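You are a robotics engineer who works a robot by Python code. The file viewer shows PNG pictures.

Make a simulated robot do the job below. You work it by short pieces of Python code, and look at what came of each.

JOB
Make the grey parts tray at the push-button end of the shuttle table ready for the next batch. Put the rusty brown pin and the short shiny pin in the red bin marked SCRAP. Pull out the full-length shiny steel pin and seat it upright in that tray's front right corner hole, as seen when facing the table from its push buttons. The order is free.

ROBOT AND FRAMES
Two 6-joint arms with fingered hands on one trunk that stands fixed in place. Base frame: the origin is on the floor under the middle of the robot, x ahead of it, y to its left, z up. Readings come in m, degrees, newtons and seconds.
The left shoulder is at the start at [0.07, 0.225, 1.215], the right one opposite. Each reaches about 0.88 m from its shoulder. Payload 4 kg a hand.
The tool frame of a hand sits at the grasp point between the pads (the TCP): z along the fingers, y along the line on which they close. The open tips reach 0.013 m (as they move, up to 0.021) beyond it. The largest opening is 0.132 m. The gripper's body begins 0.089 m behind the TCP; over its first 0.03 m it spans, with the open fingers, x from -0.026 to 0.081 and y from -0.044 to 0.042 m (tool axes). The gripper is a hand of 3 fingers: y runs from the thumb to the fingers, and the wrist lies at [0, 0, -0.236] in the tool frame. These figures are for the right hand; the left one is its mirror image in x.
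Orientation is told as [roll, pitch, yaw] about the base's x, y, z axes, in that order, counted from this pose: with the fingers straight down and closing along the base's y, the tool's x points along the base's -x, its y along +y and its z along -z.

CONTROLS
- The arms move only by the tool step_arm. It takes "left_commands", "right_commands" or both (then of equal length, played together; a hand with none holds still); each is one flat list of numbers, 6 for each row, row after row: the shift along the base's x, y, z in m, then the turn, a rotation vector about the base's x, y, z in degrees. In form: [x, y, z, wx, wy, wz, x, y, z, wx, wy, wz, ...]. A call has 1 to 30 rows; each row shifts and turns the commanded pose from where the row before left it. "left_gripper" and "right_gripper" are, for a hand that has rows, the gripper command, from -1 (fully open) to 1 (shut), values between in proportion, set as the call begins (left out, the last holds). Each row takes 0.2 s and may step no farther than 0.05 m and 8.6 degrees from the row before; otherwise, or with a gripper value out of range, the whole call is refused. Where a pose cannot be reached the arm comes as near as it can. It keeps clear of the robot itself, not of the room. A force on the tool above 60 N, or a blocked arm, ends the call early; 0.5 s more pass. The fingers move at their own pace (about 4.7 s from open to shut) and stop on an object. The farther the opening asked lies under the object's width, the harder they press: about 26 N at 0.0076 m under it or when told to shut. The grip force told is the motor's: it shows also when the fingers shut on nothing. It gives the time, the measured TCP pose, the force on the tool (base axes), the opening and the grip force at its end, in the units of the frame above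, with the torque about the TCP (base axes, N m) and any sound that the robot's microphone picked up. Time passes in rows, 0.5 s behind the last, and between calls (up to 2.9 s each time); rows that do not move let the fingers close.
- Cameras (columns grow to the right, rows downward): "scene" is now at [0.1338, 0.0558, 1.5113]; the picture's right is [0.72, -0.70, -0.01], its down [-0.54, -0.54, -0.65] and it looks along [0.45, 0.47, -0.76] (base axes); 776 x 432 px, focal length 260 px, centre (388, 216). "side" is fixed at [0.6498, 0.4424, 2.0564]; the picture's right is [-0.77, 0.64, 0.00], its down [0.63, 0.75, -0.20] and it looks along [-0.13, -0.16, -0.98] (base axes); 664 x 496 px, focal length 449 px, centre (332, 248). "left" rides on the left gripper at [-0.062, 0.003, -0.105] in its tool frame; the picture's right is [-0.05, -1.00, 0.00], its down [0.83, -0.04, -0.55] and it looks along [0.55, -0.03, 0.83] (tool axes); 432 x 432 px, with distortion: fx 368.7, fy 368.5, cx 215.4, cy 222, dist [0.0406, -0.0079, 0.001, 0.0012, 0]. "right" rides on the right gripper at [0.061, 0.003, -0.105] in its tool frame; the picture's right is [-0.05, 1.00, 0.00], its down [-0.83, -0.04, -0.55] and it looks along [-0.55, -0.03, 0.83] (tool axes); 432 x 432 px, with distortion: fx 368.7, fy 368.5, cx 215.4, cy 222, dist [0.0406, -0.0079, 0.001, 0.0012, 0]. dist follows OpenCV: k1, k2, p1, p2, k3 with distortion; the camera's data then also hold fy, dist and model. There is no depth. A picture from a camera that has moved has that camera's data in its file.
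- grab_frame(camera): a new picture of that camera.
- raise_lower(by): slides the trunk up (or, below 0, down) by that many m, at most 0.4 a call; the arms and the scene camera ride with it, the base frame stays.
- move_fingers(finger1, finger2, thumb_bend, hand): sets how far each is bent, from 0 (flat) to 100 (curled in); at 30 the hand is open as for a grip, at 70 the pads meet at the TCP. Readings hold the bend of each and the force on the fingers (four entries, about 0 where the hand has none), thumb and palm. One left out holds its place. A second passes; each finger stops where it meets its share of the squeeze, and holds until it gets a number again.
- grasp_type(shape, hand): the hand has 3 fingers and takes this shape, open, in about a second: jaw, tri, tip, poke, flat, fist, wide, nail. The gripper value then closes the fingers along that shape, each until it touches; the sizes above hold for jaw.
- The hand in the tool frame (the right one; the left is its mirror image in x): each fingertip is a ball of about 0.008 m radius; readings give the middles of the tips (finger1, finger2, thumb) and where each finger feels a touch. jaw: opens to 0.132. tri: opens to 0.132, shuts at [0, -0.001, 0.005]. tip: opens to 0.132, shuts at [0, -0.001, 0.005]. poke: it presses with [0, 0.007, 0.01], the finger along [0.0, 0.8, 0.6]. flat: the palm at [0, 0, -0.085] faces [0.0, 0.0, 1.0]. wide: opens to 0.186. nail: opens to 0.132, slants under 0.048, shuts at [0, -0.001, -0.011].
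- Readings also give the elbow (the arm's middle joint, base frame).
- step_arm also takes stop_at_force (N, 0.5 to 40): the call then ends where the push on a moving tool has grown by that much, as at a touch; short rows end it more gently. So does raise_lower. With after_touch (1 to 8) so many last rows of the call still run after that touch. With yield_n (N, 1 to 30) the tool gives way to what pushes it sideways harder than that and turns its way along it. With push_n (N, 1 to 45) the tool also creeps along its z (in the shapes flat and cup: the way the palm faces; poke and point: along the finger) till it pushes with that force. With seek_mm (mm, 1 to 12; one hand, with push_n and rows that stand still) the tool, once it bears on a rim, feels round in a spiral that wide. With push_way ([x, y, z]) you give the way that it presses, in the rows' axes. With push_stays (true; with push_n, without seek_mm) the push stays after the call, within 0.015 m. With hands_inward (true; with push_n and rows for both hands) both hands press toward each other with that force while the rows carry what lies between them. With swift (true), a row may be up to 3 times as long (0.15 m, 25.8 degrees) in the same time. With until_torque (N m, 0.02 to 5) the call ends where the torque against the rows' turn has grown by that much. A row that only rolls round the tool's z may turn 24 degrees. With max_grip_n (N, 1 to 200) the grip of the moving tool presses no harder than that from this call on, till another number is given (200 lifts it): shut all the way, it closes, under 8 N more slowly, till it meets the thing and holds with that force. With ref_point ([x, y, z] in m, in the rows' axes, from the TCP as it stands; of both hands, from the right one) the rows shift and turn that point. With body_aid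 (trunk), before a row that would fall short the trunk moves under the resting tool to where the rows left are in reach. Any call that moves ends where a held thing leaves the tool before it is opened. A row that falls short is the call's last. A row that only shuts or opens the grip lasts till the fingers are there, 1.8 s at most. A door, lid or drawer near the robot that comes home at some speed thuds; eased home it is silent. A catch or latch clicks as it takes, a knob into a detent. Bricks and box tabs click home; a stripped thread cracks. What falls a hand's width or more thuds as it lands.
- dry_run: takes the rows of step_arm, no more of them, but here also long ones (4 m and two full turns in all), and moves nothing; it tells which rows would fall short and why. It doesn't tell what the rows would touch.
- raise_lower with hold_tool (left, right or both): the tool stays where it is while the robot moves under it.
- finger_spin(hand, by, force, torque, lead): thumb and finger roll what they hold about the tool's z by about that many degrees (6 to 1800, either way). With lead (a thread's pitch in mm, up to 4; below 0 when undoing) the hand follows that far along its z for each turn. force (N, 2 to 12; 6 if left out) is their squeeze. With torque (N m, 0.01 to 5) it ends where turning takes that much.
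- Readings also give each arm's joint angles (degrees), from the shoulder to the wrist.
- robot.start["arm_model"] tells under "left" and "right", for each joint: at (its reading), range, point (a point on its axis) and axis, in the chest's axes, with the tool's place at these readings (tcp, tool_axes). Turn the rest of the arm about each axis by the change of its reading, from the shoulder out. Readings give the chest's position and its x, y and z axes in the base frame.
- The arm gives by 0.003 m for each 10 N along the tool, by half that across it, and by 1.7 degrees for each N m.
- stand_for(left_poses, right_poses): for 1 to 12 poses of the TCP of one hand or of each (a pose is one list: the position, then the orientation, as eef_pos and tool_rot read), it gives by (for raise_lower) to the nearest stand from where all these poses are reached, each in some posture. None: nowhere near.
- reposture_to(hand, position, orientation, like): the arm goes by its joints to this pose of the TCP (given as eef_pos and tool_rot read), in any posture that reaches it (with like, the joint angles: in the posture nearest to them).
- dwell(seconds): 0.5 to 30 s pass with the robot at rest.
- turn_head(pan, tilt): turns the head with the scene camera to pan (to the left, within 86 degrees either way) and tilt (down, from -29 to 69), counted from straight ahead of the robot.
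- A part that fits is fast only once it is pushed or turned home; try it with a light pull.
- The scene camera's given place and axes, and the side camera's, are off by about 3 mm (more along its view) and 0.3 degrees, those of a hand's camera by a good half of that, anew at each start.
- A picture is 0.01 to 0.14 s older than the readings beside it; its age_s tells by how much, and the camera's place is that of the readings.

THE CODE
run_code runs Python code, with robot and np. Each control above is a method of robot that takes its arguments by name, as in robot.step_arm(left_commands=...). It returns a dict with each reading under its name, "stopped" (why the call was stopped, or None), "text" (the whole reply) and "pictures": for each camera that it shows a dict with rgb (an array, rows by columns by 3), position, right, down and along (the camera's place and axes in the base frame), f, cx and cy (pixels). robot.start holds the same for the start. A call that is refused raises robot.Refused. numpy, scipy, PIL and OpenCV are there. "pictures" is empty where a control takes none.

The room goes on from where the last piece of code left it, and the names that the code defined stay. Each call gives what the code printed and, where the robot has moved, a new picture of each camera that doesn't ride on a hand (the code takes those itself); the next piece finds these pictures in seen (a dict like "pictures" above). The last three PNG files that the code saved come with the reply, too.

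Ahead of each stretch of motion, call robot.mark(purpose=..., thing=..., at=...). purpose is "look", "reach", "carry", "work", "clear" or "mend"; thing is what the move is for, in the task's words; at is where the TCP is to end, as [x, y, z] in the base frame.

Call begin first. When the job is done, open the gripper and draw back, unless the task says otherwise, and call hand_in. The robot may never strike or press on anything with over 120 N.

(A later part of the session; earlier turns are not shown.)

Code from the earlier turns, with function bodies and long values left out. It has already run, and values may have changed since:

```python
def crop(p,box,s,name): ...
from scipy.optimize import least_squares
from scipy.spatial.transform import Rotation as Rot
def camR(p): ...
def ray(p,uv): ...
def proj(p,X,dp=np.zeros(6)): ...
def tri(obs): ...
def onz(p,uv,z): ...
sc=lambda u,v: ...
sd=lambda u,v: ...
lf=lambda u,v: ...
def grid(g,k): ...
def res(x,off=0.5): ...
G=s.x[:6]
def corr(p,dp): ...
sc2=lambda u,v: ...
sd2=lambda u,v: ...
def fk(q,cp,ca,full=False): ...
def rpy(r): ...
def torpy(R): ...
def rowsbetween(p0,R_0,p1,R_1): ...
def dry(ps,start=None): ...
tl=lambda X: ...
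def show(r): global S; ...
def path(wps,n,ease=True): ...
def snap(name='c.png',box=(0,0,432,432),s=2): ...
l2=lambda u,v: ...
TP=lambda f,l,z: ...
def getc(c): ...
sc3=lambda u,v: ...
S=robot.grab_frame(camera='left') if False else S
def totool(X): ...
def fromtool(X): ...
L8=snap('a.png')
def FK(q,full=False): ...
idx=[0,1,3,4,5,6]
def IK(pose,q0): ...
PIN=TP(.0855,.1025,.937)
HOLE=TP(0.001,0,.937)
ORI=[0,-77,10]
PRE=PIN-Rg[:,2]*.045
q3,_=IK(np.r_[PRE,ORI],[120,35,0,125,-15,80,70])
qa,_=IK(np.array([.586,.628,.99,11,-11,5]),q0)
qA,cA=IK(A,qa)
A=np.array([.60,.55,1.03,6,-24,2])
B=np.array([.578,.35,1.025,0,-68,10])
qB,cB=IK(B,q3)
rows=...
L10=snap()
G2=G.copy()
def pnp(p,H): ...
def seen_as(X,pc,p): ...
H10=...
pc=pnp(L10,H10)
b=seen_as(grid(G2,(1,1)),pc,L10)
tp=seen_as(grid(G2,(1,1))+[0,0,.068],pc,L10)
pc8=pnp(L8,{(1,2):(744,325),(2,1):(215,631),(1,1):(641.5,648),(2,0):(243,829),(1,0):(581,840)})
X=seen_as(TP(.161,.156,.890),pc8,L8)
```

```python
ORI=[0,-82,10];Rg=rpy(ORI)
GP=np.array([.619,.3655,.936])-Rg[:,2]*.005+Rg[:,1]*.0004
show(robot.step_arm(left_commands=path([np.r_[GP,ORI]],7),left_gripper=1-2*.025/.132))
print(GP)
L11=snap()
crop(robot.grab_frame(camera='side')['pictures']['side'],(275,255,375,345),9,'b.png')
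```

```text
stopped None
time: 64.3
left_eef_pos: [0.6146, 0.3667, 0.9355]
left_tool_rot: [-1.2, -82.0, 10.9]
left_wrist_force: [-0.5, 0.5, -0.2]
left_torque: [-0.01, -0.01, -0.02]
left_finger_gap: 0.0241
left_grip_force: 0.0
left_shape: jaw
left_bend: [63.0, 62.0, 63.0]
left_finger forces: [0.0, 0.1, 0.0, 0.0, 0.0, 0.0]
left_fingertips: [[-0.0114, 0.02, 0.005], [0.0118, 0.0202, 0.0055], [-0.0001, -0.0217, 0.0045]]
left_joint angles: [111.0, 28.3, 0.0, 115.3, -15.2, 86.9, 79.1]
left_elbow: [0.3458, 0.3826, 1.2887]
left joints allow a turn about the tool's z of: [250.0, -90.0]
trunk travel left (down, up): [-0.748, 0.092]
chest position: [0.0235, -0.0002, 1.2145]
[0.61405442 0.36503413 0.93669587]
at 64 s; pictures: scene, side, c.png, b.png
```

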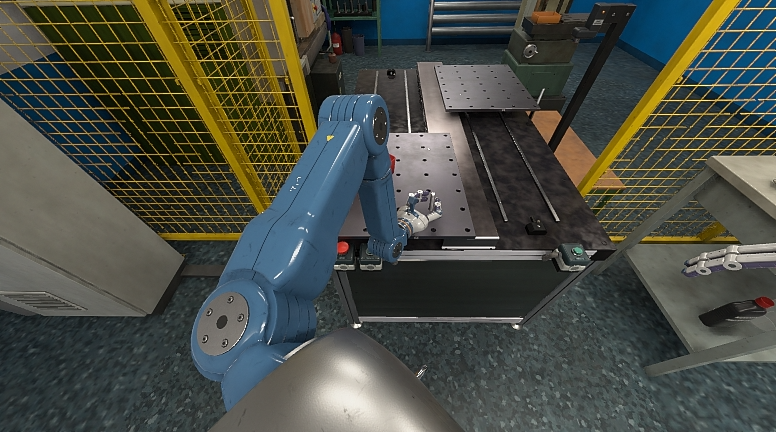

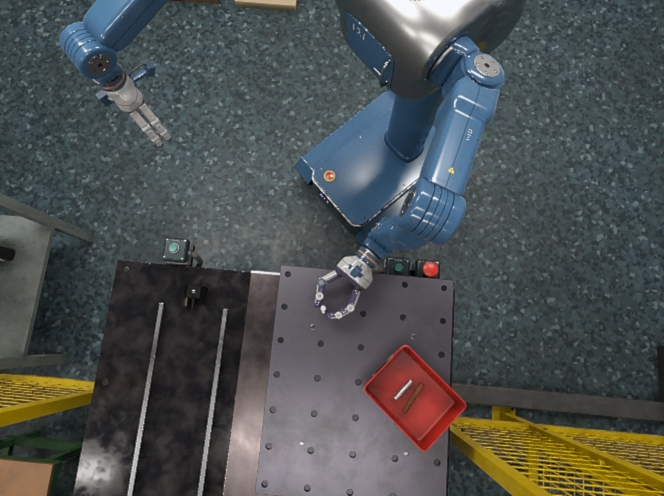

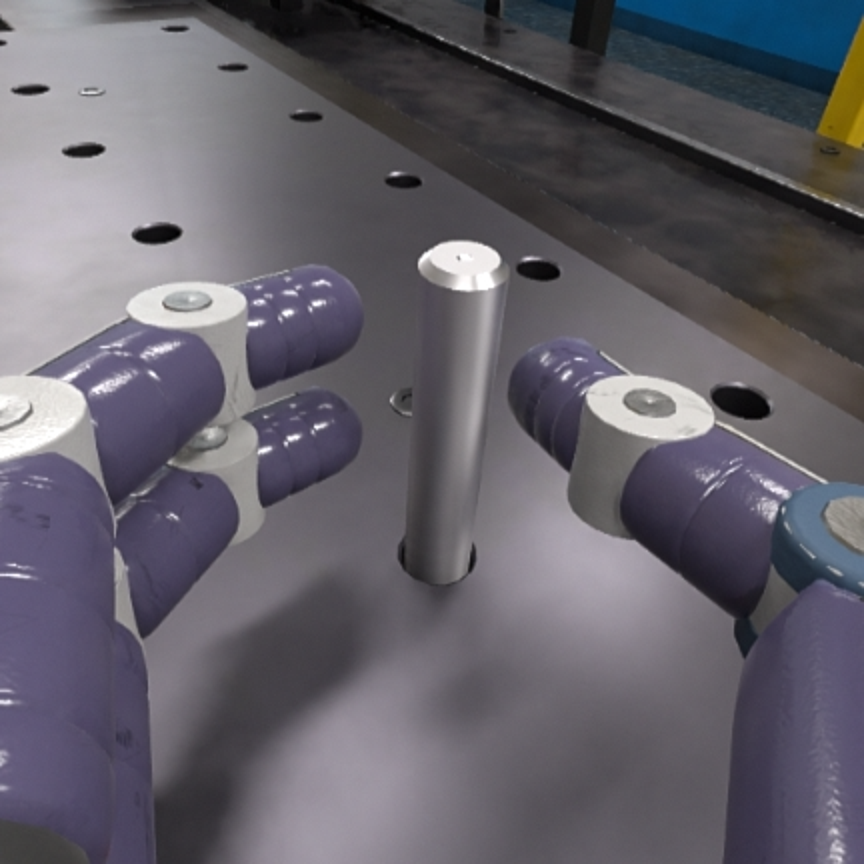

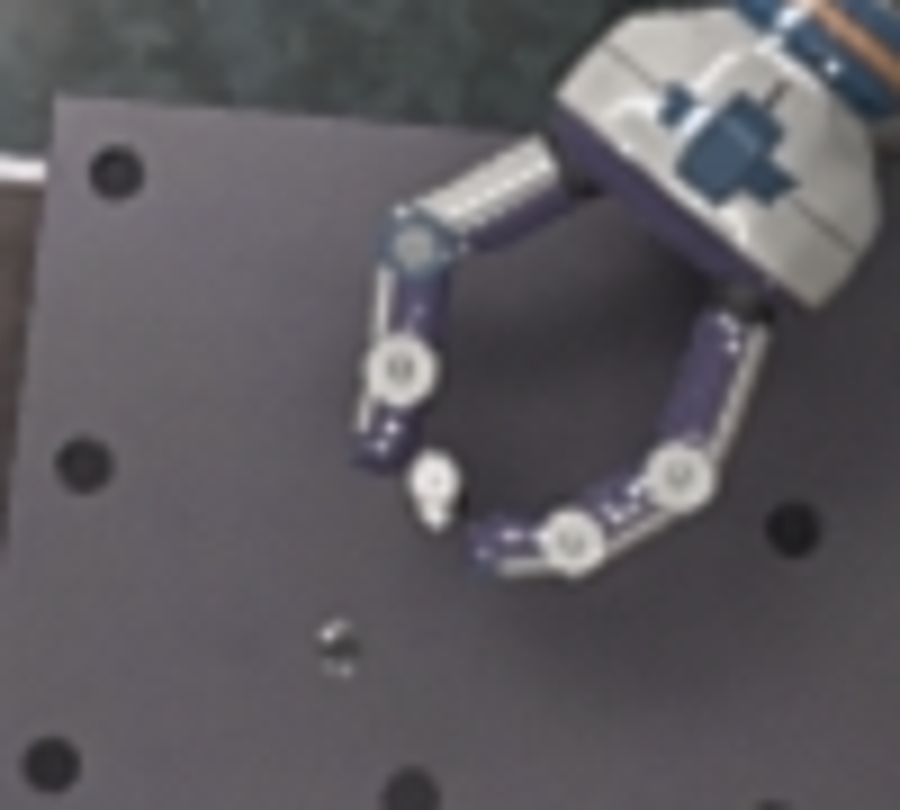

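```python
S11=S
dv=-Rg[:,1]*.002
show(robot.step_arm(left_commands=[*map(float,dv),0,0,0]+[0.]*6*4,left_gripper=1,max_grip_n=15))
L12=snap()
crop(robot.grab_frame(camera='side')['pictures']['side'],(275,255,375,345),9,'b.png')
```

```text
stopped None
time: 65.5
left_eef_pos: [0.6134, 0.363, 0.9352]
left_tool_rot: [-1.0, -82.1, 10.9]
left_wrist_force: [0.0, -0.8, -0.1]
left_mean force: [-0.49, -0.38, 0.01]
left_torque: [-0.01, -0.02, 0.0]
left_finger_gap: 0.008
left_grip_force: 15.2
left_shape: jaw
left_bend: [68.0, 68.0, 67.0]
left_finger forces: [7.5, 6.6, 0.1, 0.0, 14.4, 0.0]
left_fingertips: [[-0.0115, 0.012, 0.0048], [0.0113, 0.012, 0.005], [0.0002, -0.0132, 0.004]]
left_touch: [[-0.0106, 0.0053, 0.0047], [0.0121, 0.0071, 0.0051], [-0.0004, -0.0069, 0.0038]]
left_joint angles: [111.0, 27.6, 0.0, 115.4, -14.6, 87.1, 79.4]
left_elbow: [0.3471, 0.3765, 1.2885]
left joints allow a turn about the tool's z of: [250.0, -90.0]
trunk travel left (down, up): [-0.748, 0.092]
chest position: [0.0234, -0.0004, 1.2145]
at 66 s; pictures: scene, side, c.png, b.png
```

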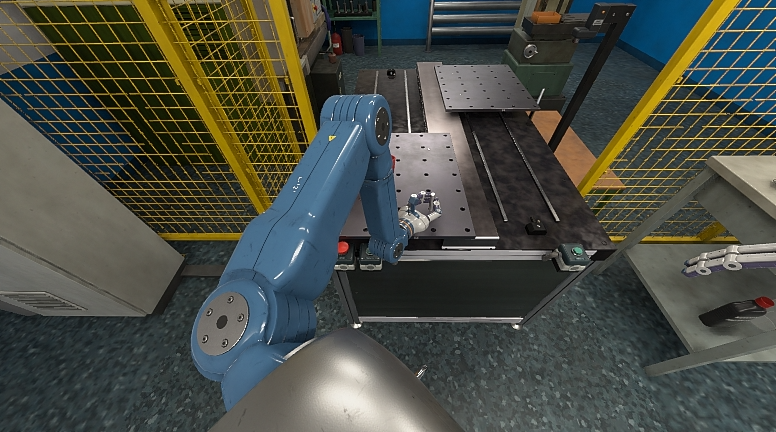

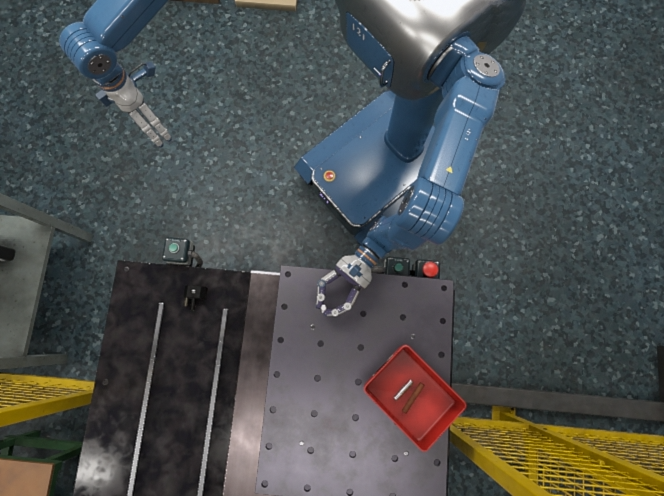

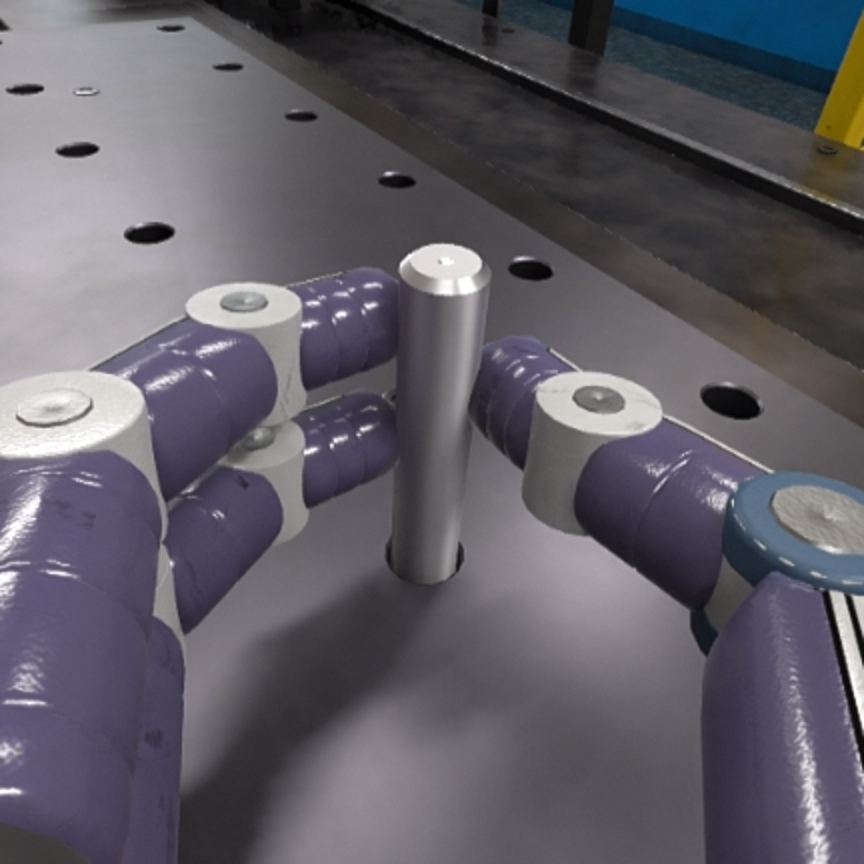

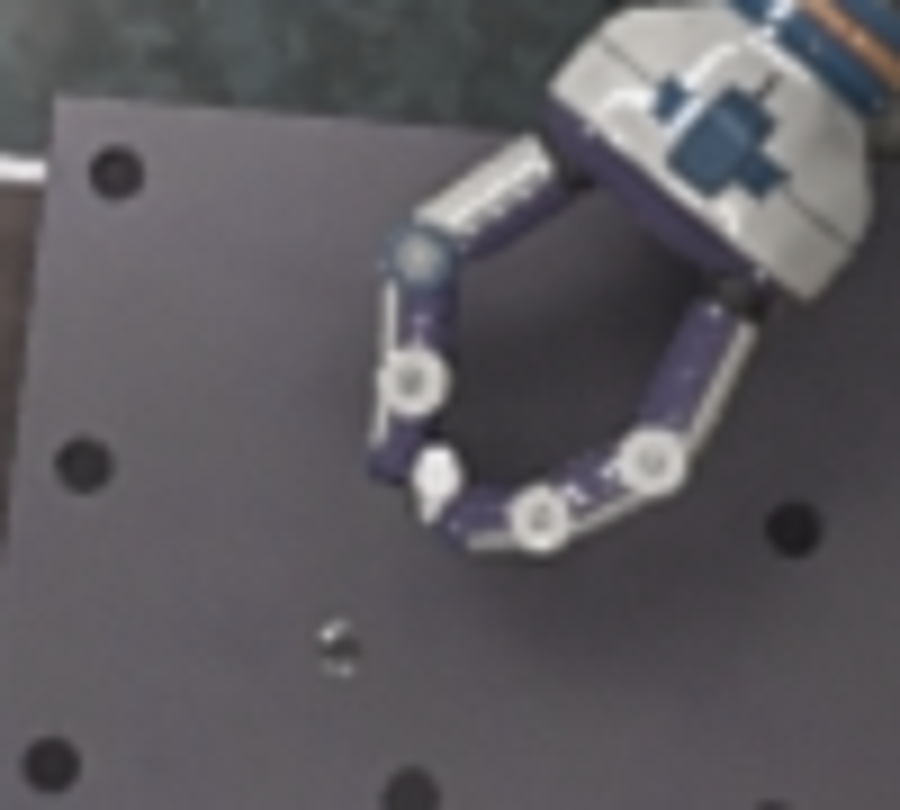

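```python
S12=S;L12=robot.grab_frame(camera='left')['pictures']['left']
p0=np.array(S['left_eef_pos'])
robot.mark(purpose='work',thing='full-length shiny steel pin',at=[float(x) for x in p0+[0,0,.028]])
show(robot.step_arm(left_commands=[0,0,.004,0,0,0]*7,stop_at_force=10))
L13=snap()
```

```text
stopped None
time: 67.3
left_eef_pos: [0.6156, 0.3631, 0.9632]
left_tool_rot: [-1.2, -82.0, 11.1]
left_wrist_force: [-0.6, -0.3, -1.3]
left_torque: [0.0, 0.01, -0.03]
left_finger_gap: 0.0082
left_grip_force: 15.1
left_shape: jaw
left_bend: [68.0, 68.0, 67.0]
left_finger forces: [7.0, 7.1, 0.0, 0.0, 14.4, 0.0]
left_fingertips: [[-0.0115, 0.012, 0.0048], [0.0113, 0.012, 0.005], [0.0002, -0.0132, 0.004]]
left_touch: [[-0.011, 0.0062, 0.004], [0.0122, 0.0066, 0.0048], [0.0001, -0.0068, 0.004]]
left_joint angles: [116.8, 30.4, 0.0, 119.1, -15.6, 84.7, 76.1]
left_elbow: [0.3341, 0.3887, 1.316]
left joints allow a turn about the tool's z of: [250.0, -90.0]
trunk travel left (down, up): [-0.748, 0.092]
chest position: [0.0235, -0.0002, 1.2145]
at 67 s; pictures: scene, side, c.png
```

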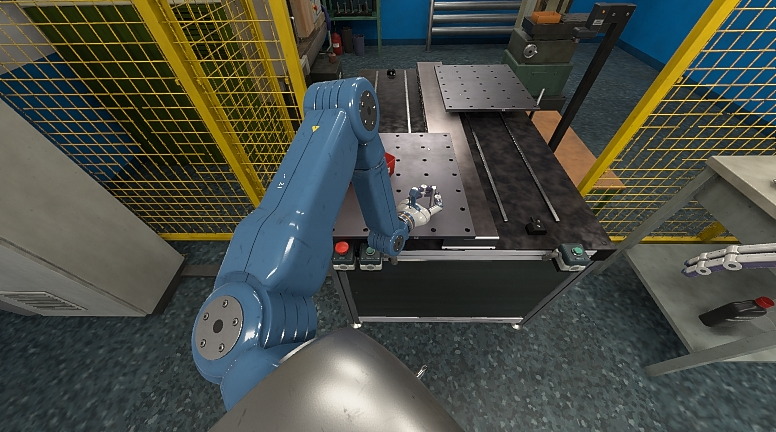

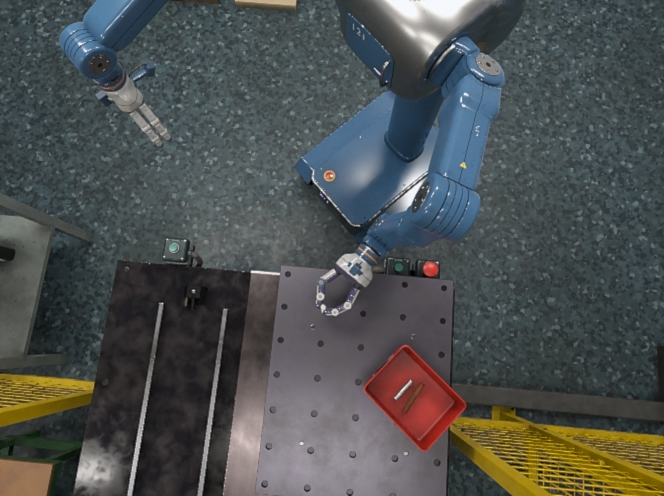

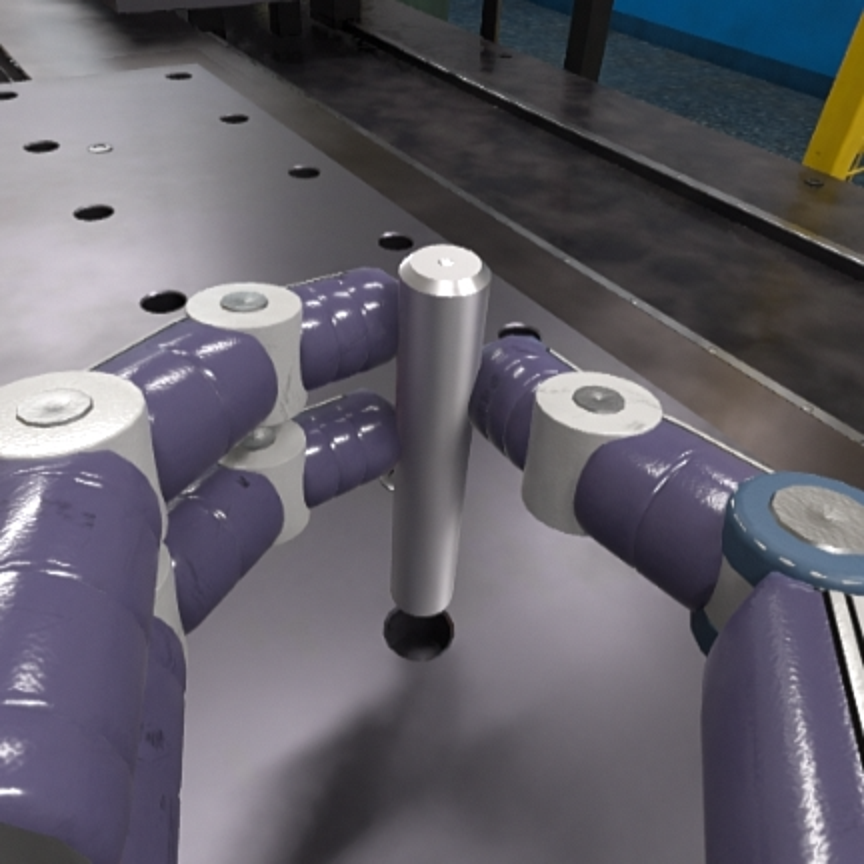

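```python
S13=S
dH=grid(G2,(0,0))-grid(G2,(1,1))
base=np.array([.6143,.3640,.9352])
T=base+dH;print(T)
robot.mark(purpose='carry',thing='full-length shiny steel pin',at=[float(x) for x in T])
o=S12['left_tool_rot']
show(robot.step_arm(left_commands=path([np.r_[base+dH*.8+[0,0,.029],o],np.r_[T+[0,0,.019],o]],13)))
```

```text
[0.62627726 0.23176708 0.9352    ]
stopped None
time: 71.1
left_eef_pos: [0.6272, 0.2327, 0.9546]
left_tool_rot: [0.1, -82.1, 9.7]
left_wrist_force: [-0.2, 0.5, -0.4]
left_torque: [0.0, 0.03, 0.01]
left_finger_gap: 0.0082
left_grip_force: 14.9
left_shape: jaw
left_bend: [68.0, 68.0, 67.0]
left_finger forces: [7.0, 7.0, 0.0, 0.0, 14.5, 0.0]
left_fingertips: [[-0.0115, 0.012, 0.0048], [0.0113, 0.012, 0.005], [0.0002, -0.0132, 0.004]]
left_touch: [[-0.0109, 0.0061, 0.0043], [0.0127, 0.007, 0.0051], [0.0, -0.0067, 0.0051]]
left_joint angles: [113.2, -9.3, 0.0, 118.4, 17.8, 87.3, 95.4]
left_elbow: [0.3723, 0.1726, 1.3136]
left joints allow a turn about the tool's z of: [260.0, -70.0]
trunk travel left (down, up): [-0.748, 0.092]
chest position: [0.0235, -0.0003, 1.2145]
at 71 s; pictures: scene, side
```

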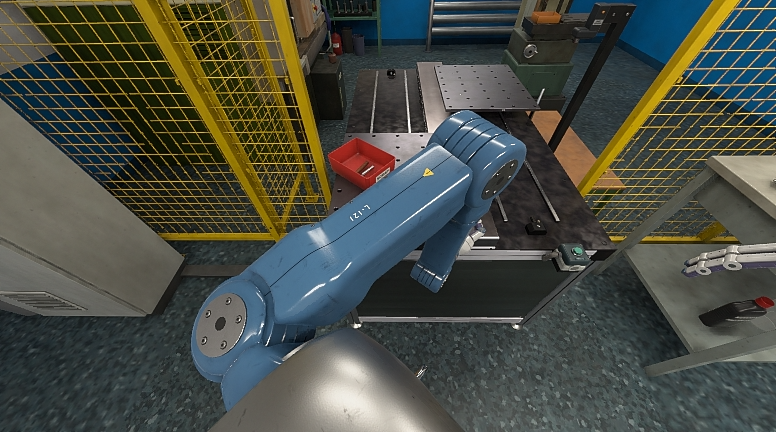

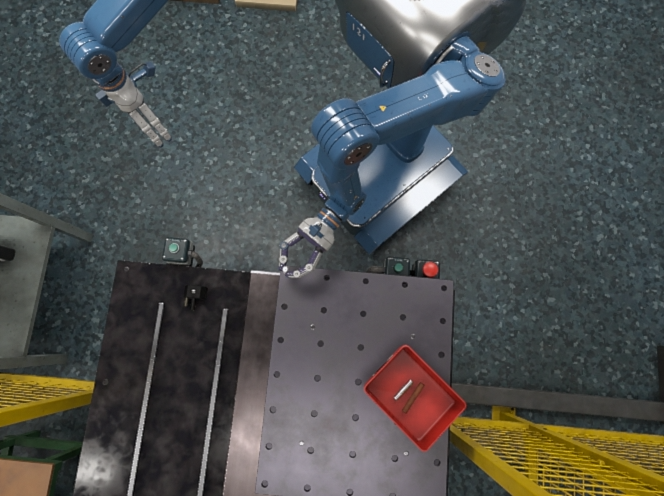

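```python
L14=snap()
crop(L14,(175,265,255,345),10,'a.png')
crop(L12,(175,265,255,345),10,'b.png')
print(L14['position'],L12['position'],L14['position']-L12['position'],dH)
```

```text
[0.5332 0.2203 1.0303] [0.5194 0.3503 1.0097] [ 0.0138 -0.13    0.0206] [ 0.01197726 -0.13223292  0.        ]
at 71 s; pictures: c.png, a.png, b.png
```

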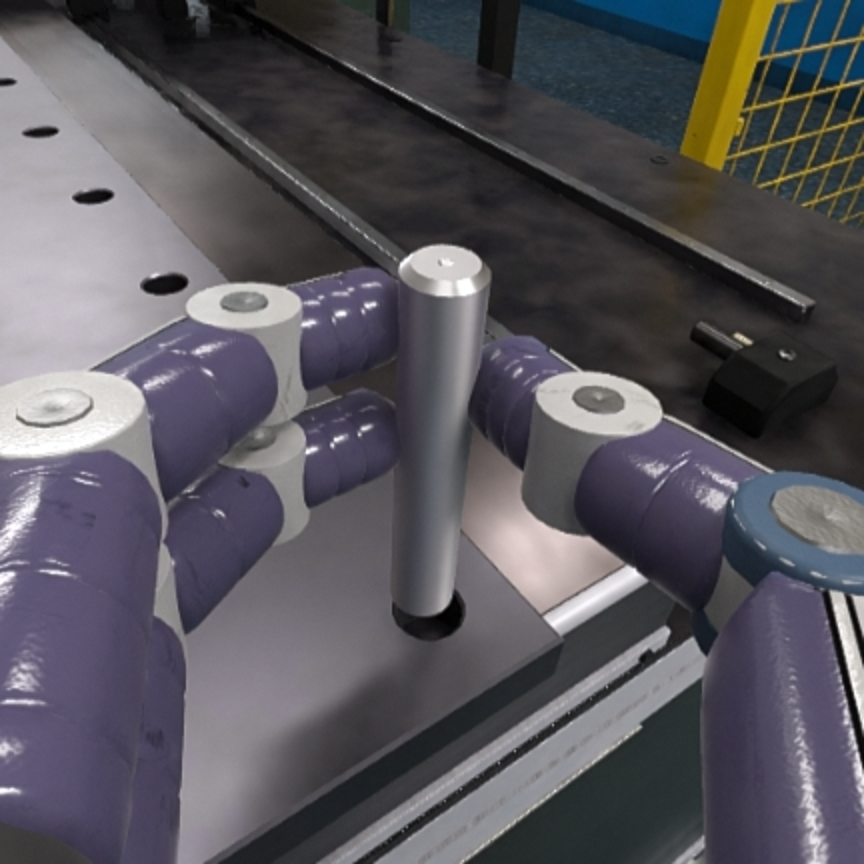

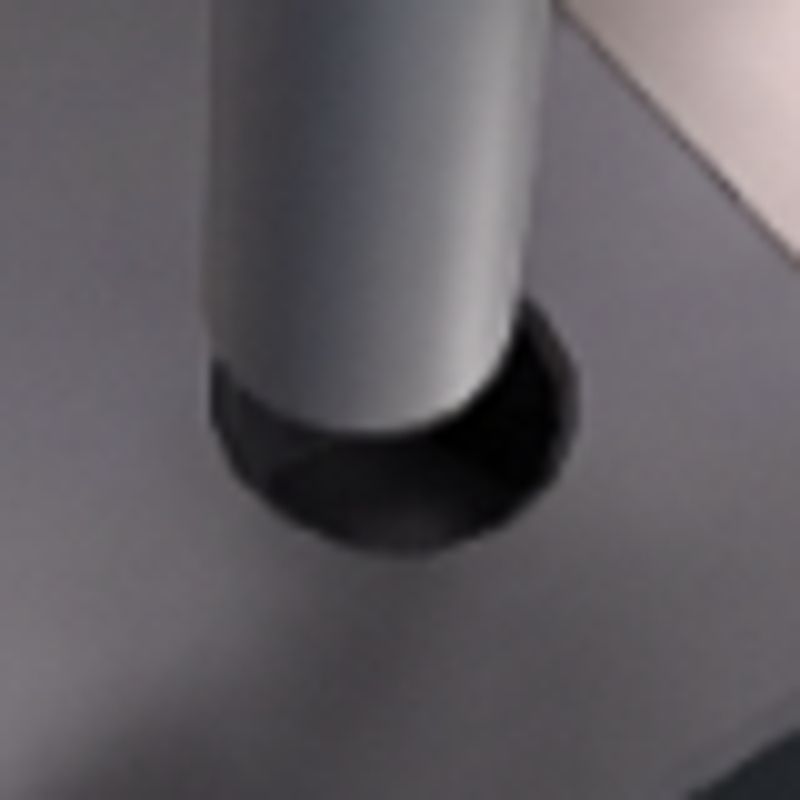

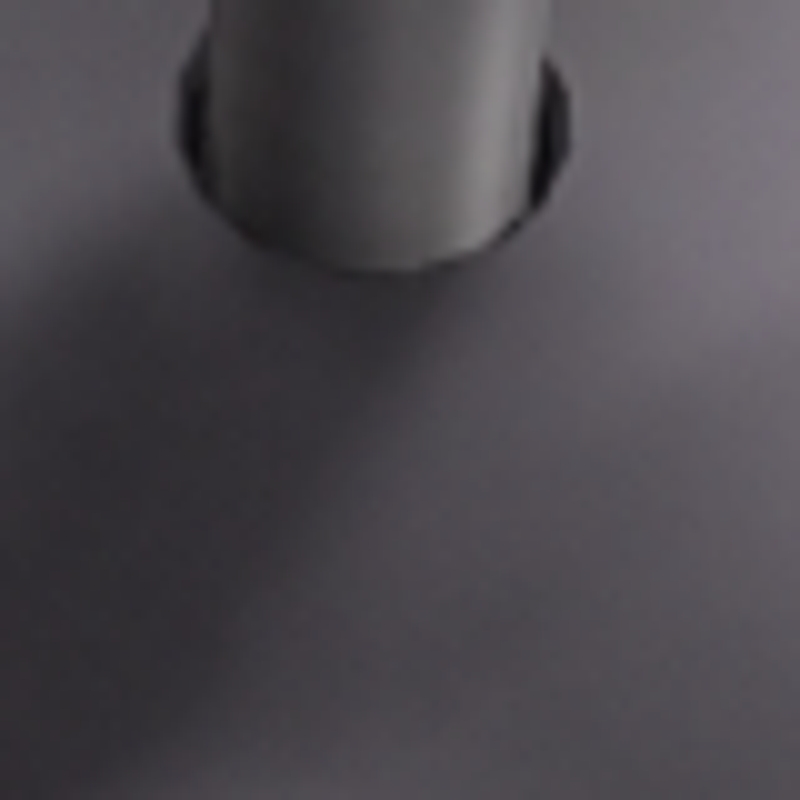

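```python
z10=lambda u,v:np.array([175+u/10,265+v/10])
rim14=[(212,360),(210,400),(228,458),(270,505),(330,541),(400,555),(470,540),(530,503),(570,445),(580,390),(563,335),(528,290)]
rim12=[(205,35),(180,80),(176,120),(192,180),(240,232),(310,265),(380,273),(450,260),(520,222),(560,165),(572,115),(556,60)]
def circ(p,pts):
    X=np.array([onz(p,z10(*uv),.890)[:2] for uv in pts])
    s=least_squares(lambda c:np.linalg.norm(X-c[:2],axis=1)-c[2],np.r_[X.mean(0),.008],x_scale=.001);return s.x
c12=circ(L12,rim12);c14=circ(L14,rim14);print(c12,c14)
u12=proj(L12,np.r_[c12[:2],.89])[0]*2;u14=proj(L14,np.r_[c14[:2],.89])[0]*2;print(u12,u14)
print('raw shift',(c14[:2]-L14['position'][:2])-(c12[:2]-L12['position'][:2]))
pc12=pnp(L12,{(1,1):u12,(0,1):(731.5,401),(0,2):(530,268),(0,3):(397,180),(0,4):(301,116),(0,5):(228,67),(1,3):(149.5,232.5),(1,4):(77.5,149.5),(1,5):(25,89)})
pc14=pnp(L14,{(0,0):u14,(0,2):(164.5,283.5),(0,3):(93,196),(0,4):(40,131.5)})
a=seen_as(grid(G2,(1,1)),pc12,L12);b=seen_as(grid(G2,(0,0)),pc14,L14)
a_now=((a-L12['position'])@camR(L12))@camR(L14).T+L14['position']
print('shift',b-a_now)
print(np.degrees(Rot.from_matrix(rpy(S['left_tool_rot'])@rpy(S12['left_tool_rot']).T).as_rotvec()))
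```

```text
[0.61951268 0.36319235 0.00830693] [0.63408513 0.23143471 0.00850005]
[424.54130899 552.50387379] [428.94965534 607.95019961]
raw shift [ 0.00077245 -0.00175764]
pnp [-1.9  1.5  1.7] [-0.05  0.    0.04] 0.33
pnp [-3.6  1.   1.4] [ 0.12  0.14 -0.11] 0.11
shift [ 0.00048646 -0.00190574 -0.01975712]
[ 0.14875038  0.02703253 -0.11043889]
at 71 s; pictures: none, as the robot has not moved
```

```python
show(robot.step_arm(left_commands=[.00025,-.0008,-.002,0,0,0]*2))
L15=snap()
crop(L15,(175,265,255,345),10,'a.png')
```

```text
stopped None
time: 72.0
left_eef_pos: [0.6262, 0.2308, 0.9511]
left_tool_rot: [0.1, -82.1, 9.7]
left_wrist_force: [0.7, -1.6, -0.9]
left_torque: [-0.02, 0.03, 0.01]
left_finger_gap: 0.0082
left_grip_force: 15.5
left_shape: jaw
left_bend: [68.0, 68.0, 67.0]
left_finger forces: [7.0, 7.1, 0.1, 0.0, 14.4, 0.1]
left_fingertips: [[-0.0115, 0.012, 0.0048], [0.0113, 0.012, 0.005], [0.0002, -0.0132, 0.004]]
left_touch: [[-0.0109, 0.0061, 0.0034], [0.012, 0.0062, 0.0049], [-0.0001, -0.007, 0.0032]]
left_joint angles: [112.7, -9.7, 0.0, 118.1, 18.2, 87.4, 95.5]
left_elbow: [0.3723, 0.1689, 1.3099]
left joints allow a turn about the tool's z of: [260.0, -70.0]
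trunk travel left (down, up): [-0.748, 0.092]
chest position: [0.0236, -0.0002, 1.2145]
at 72 s; pictures: scene, side, c.png, a.png
```

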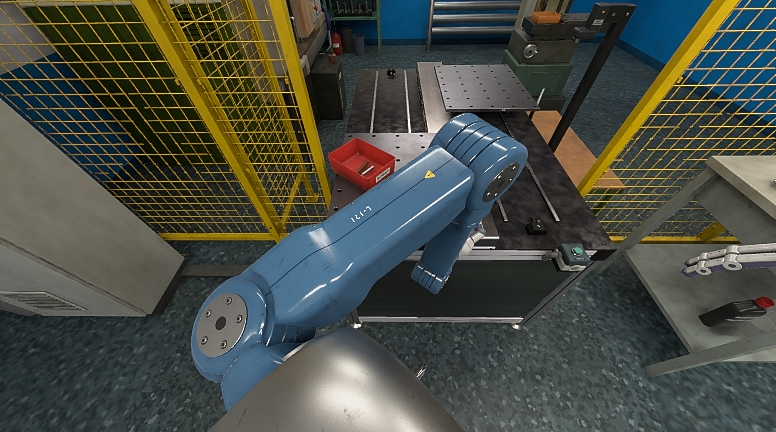

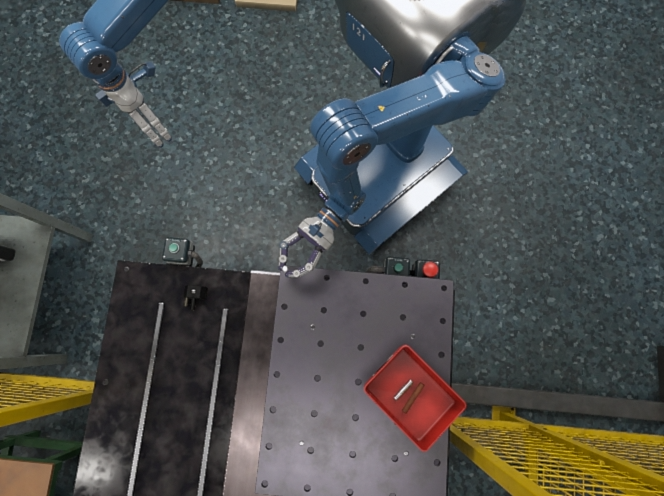

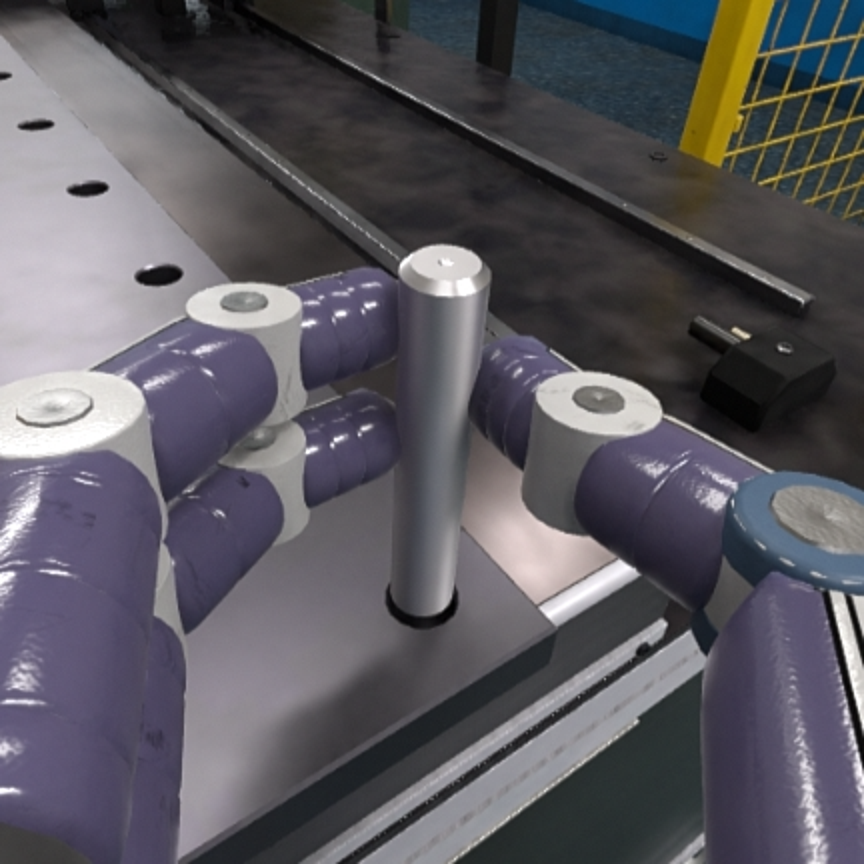

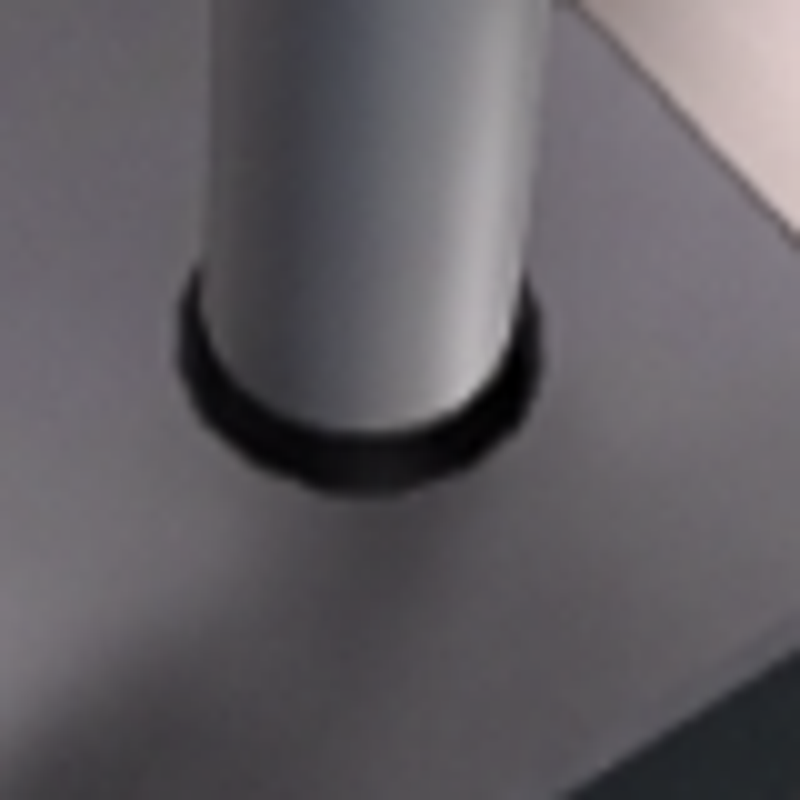

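```python
rim15=[(198,268),(177,310),(175,355),(195,410),(240,455),(300,485),(365,497),(435,482),(495,445),(535,390),(545,335),(526,272)]
c15=circ(L15,rim15);u15=proj(L15,np.r_[c15[:2],.89])[0]*2;print(c15,u15)
pc15=pnp(L15,{(0,0):u15,(0,2):(159,274),(0,3):(88,188),(0,4):(36,124)})
b=seen_as(grid(G2,(0,0)),pc15,L15)
a_now=((a-L12['position'])@camR(L12))@camR(L15).T+L15['position']
sh=b-a_now;print('shift',sh)
if np.linalg.norm(sh[:2])<.002:
    show(robot.step_arm(left_commands=[float(sh[0]*.7),float(sh[1]*.5),-.002,0,0,0]+[0,0,-.002,0,0,0]*6+[0,0,-.001,0,0,0]*5,stop_at_force=4))
L16=snap()
crop(L16,(175,245,255,325),10,'a.png')
crop(L12,(175,245,255,325),10,'b.png')
```

```text
[0.63316884 0.230945   0.00837066] [422.00362421 597.10508475]
pnp [-2.8  1.4  1.3] [ 0.12  0.11 -0.06] 0.15
shift [ 4.91578637e-04 -9.87530821e-05 -1.61715969e-02]
stopped stopped in row 4 (left hand): the force on the tool changed by as much as was asked; the commanded pose now lies on the row's line, as far along as the tool got
time: 73.2
left_eef_pos: [0.6267, 0.2318, 0.9492]
left_tool_rot: [0.3, -82.3, 9.5]
left_wrist_force: [0.2, 0.4, -0.6]
left_torque: [0.0, 0.05, -0.01]
left_finger_gap: 0.0082
left_grip_force: 15.2
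left_shape: jaw
left_bend: [68.0, 68.0, 67.0]
left_finger forces: [7.1, 7.2, 0.0, 0.0, 14.7, 0.0]
left_fingertips: [[-0.0115, 0.012, 0.0048], [0.0113, 0.012, 0.005], [0.0002, -0.0132, 0.004]]
left_touch: [[-0.0113, 0.0056, 0.0036], [0.0123, 0.0065, 0.0057], [-0.0004, -0.0069, 0.0048]]
left_joint angles: [112.2, -9.5, 0.0, 117.6, 18.0, 87.6, 95.3]
left_elbow: [0.3765, 0.1708, 1.307]
left joints allow a turn about the tool's z of: [260.0, -70.0]
trunk travel left (down, up): [-0.748, 0.092]
chest position: [0.0238, -0.0003, 1.2144]
stopped in row 4 (left hand): the force on the tool changed by as much as was asked; the commanded pose now lies on the row's line, as far along as the tool got
at 73 s; pictures: scene, side, c.png, a.png, b.png
```

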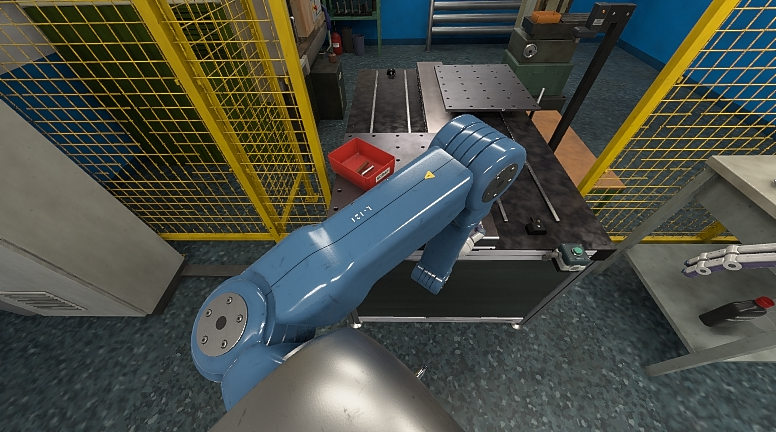

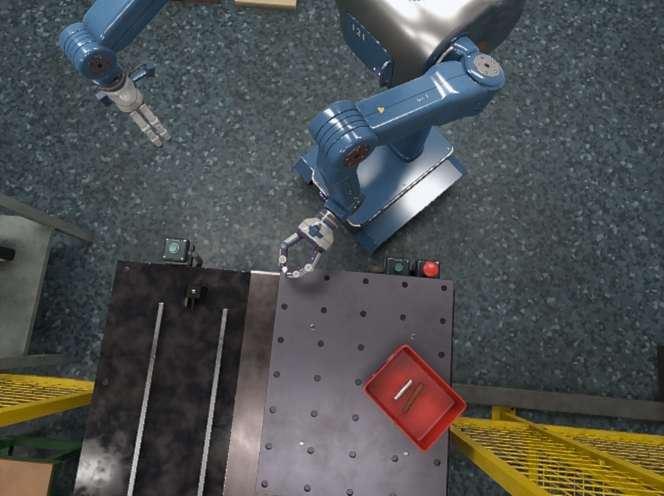

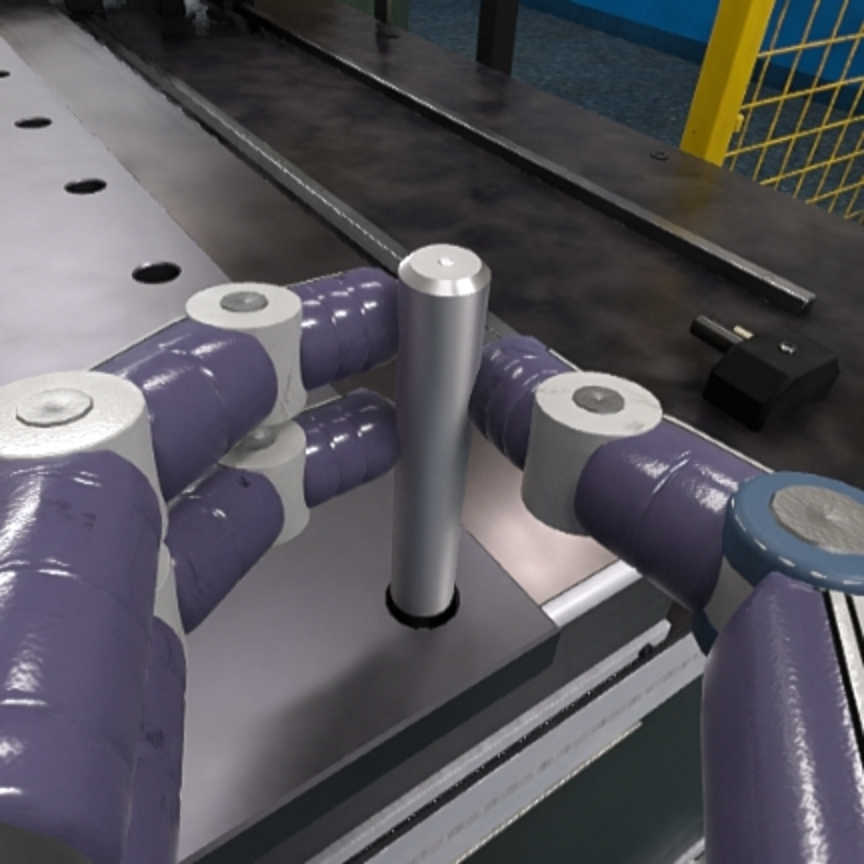

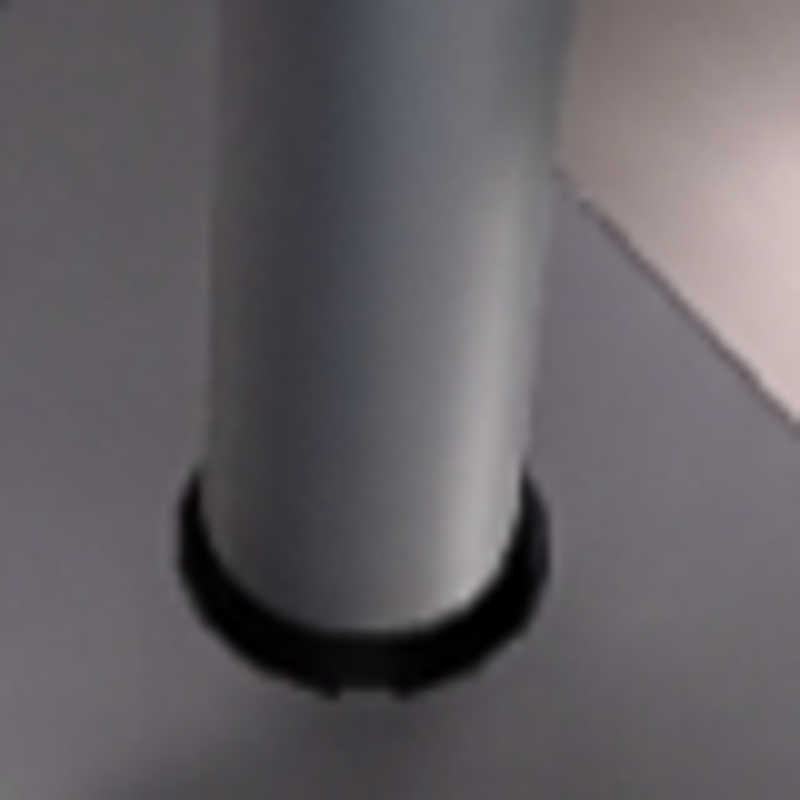

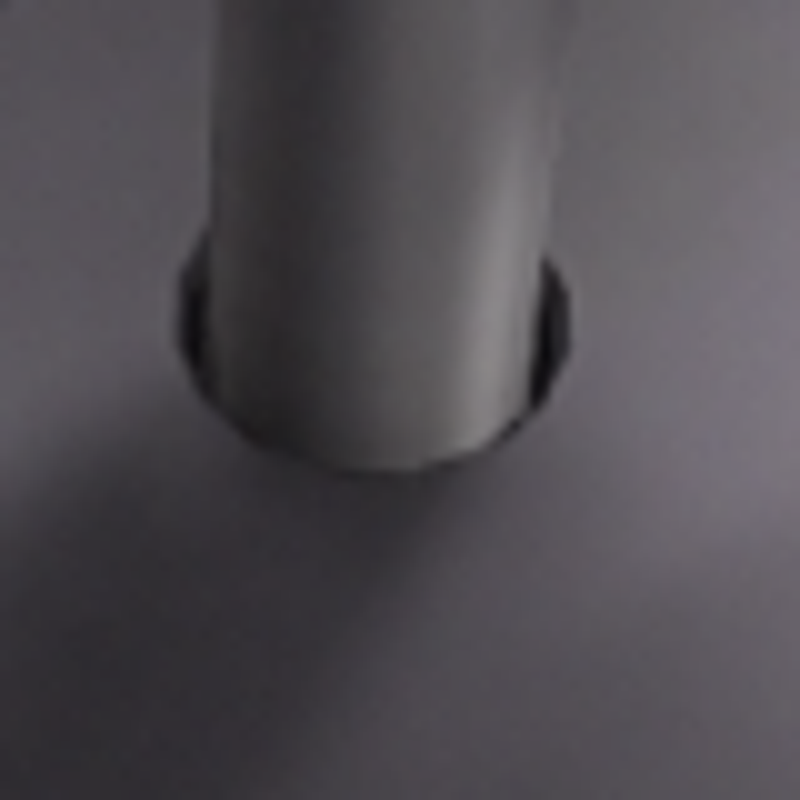

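```python
from scipy.ndimage import map_coordinates
def avg(n=6):
    ps=[robot.grab_frame(camera='left')['pictures']['left'] for _ in range(n)]
    p=dict(ps[-1]);p['rgb']=np.mean([x['rgb'] for x in ps],0).round().astype(np.uint8);return p
L16=avg()
def gam(p,box,s,name,g=.55):
    q=dict(p);q['rgb']=(255*(p['rgb']/255.)**g).astype(np.uint8);crop(q,box,s,name)
gam(L16,(185,275,240,322),18,'a.png');gam(L13,(182,285,237,338),18,'b.png');crop(L16,(0,0,432,432),2,'c.png')
print(L16['position'],L15['position'])
```

```text
[0.5323 0.2174 1.0252] [0.5323 0.2178 1.0267]
at 73 s; pictures: a.png, b.png, c.png
```

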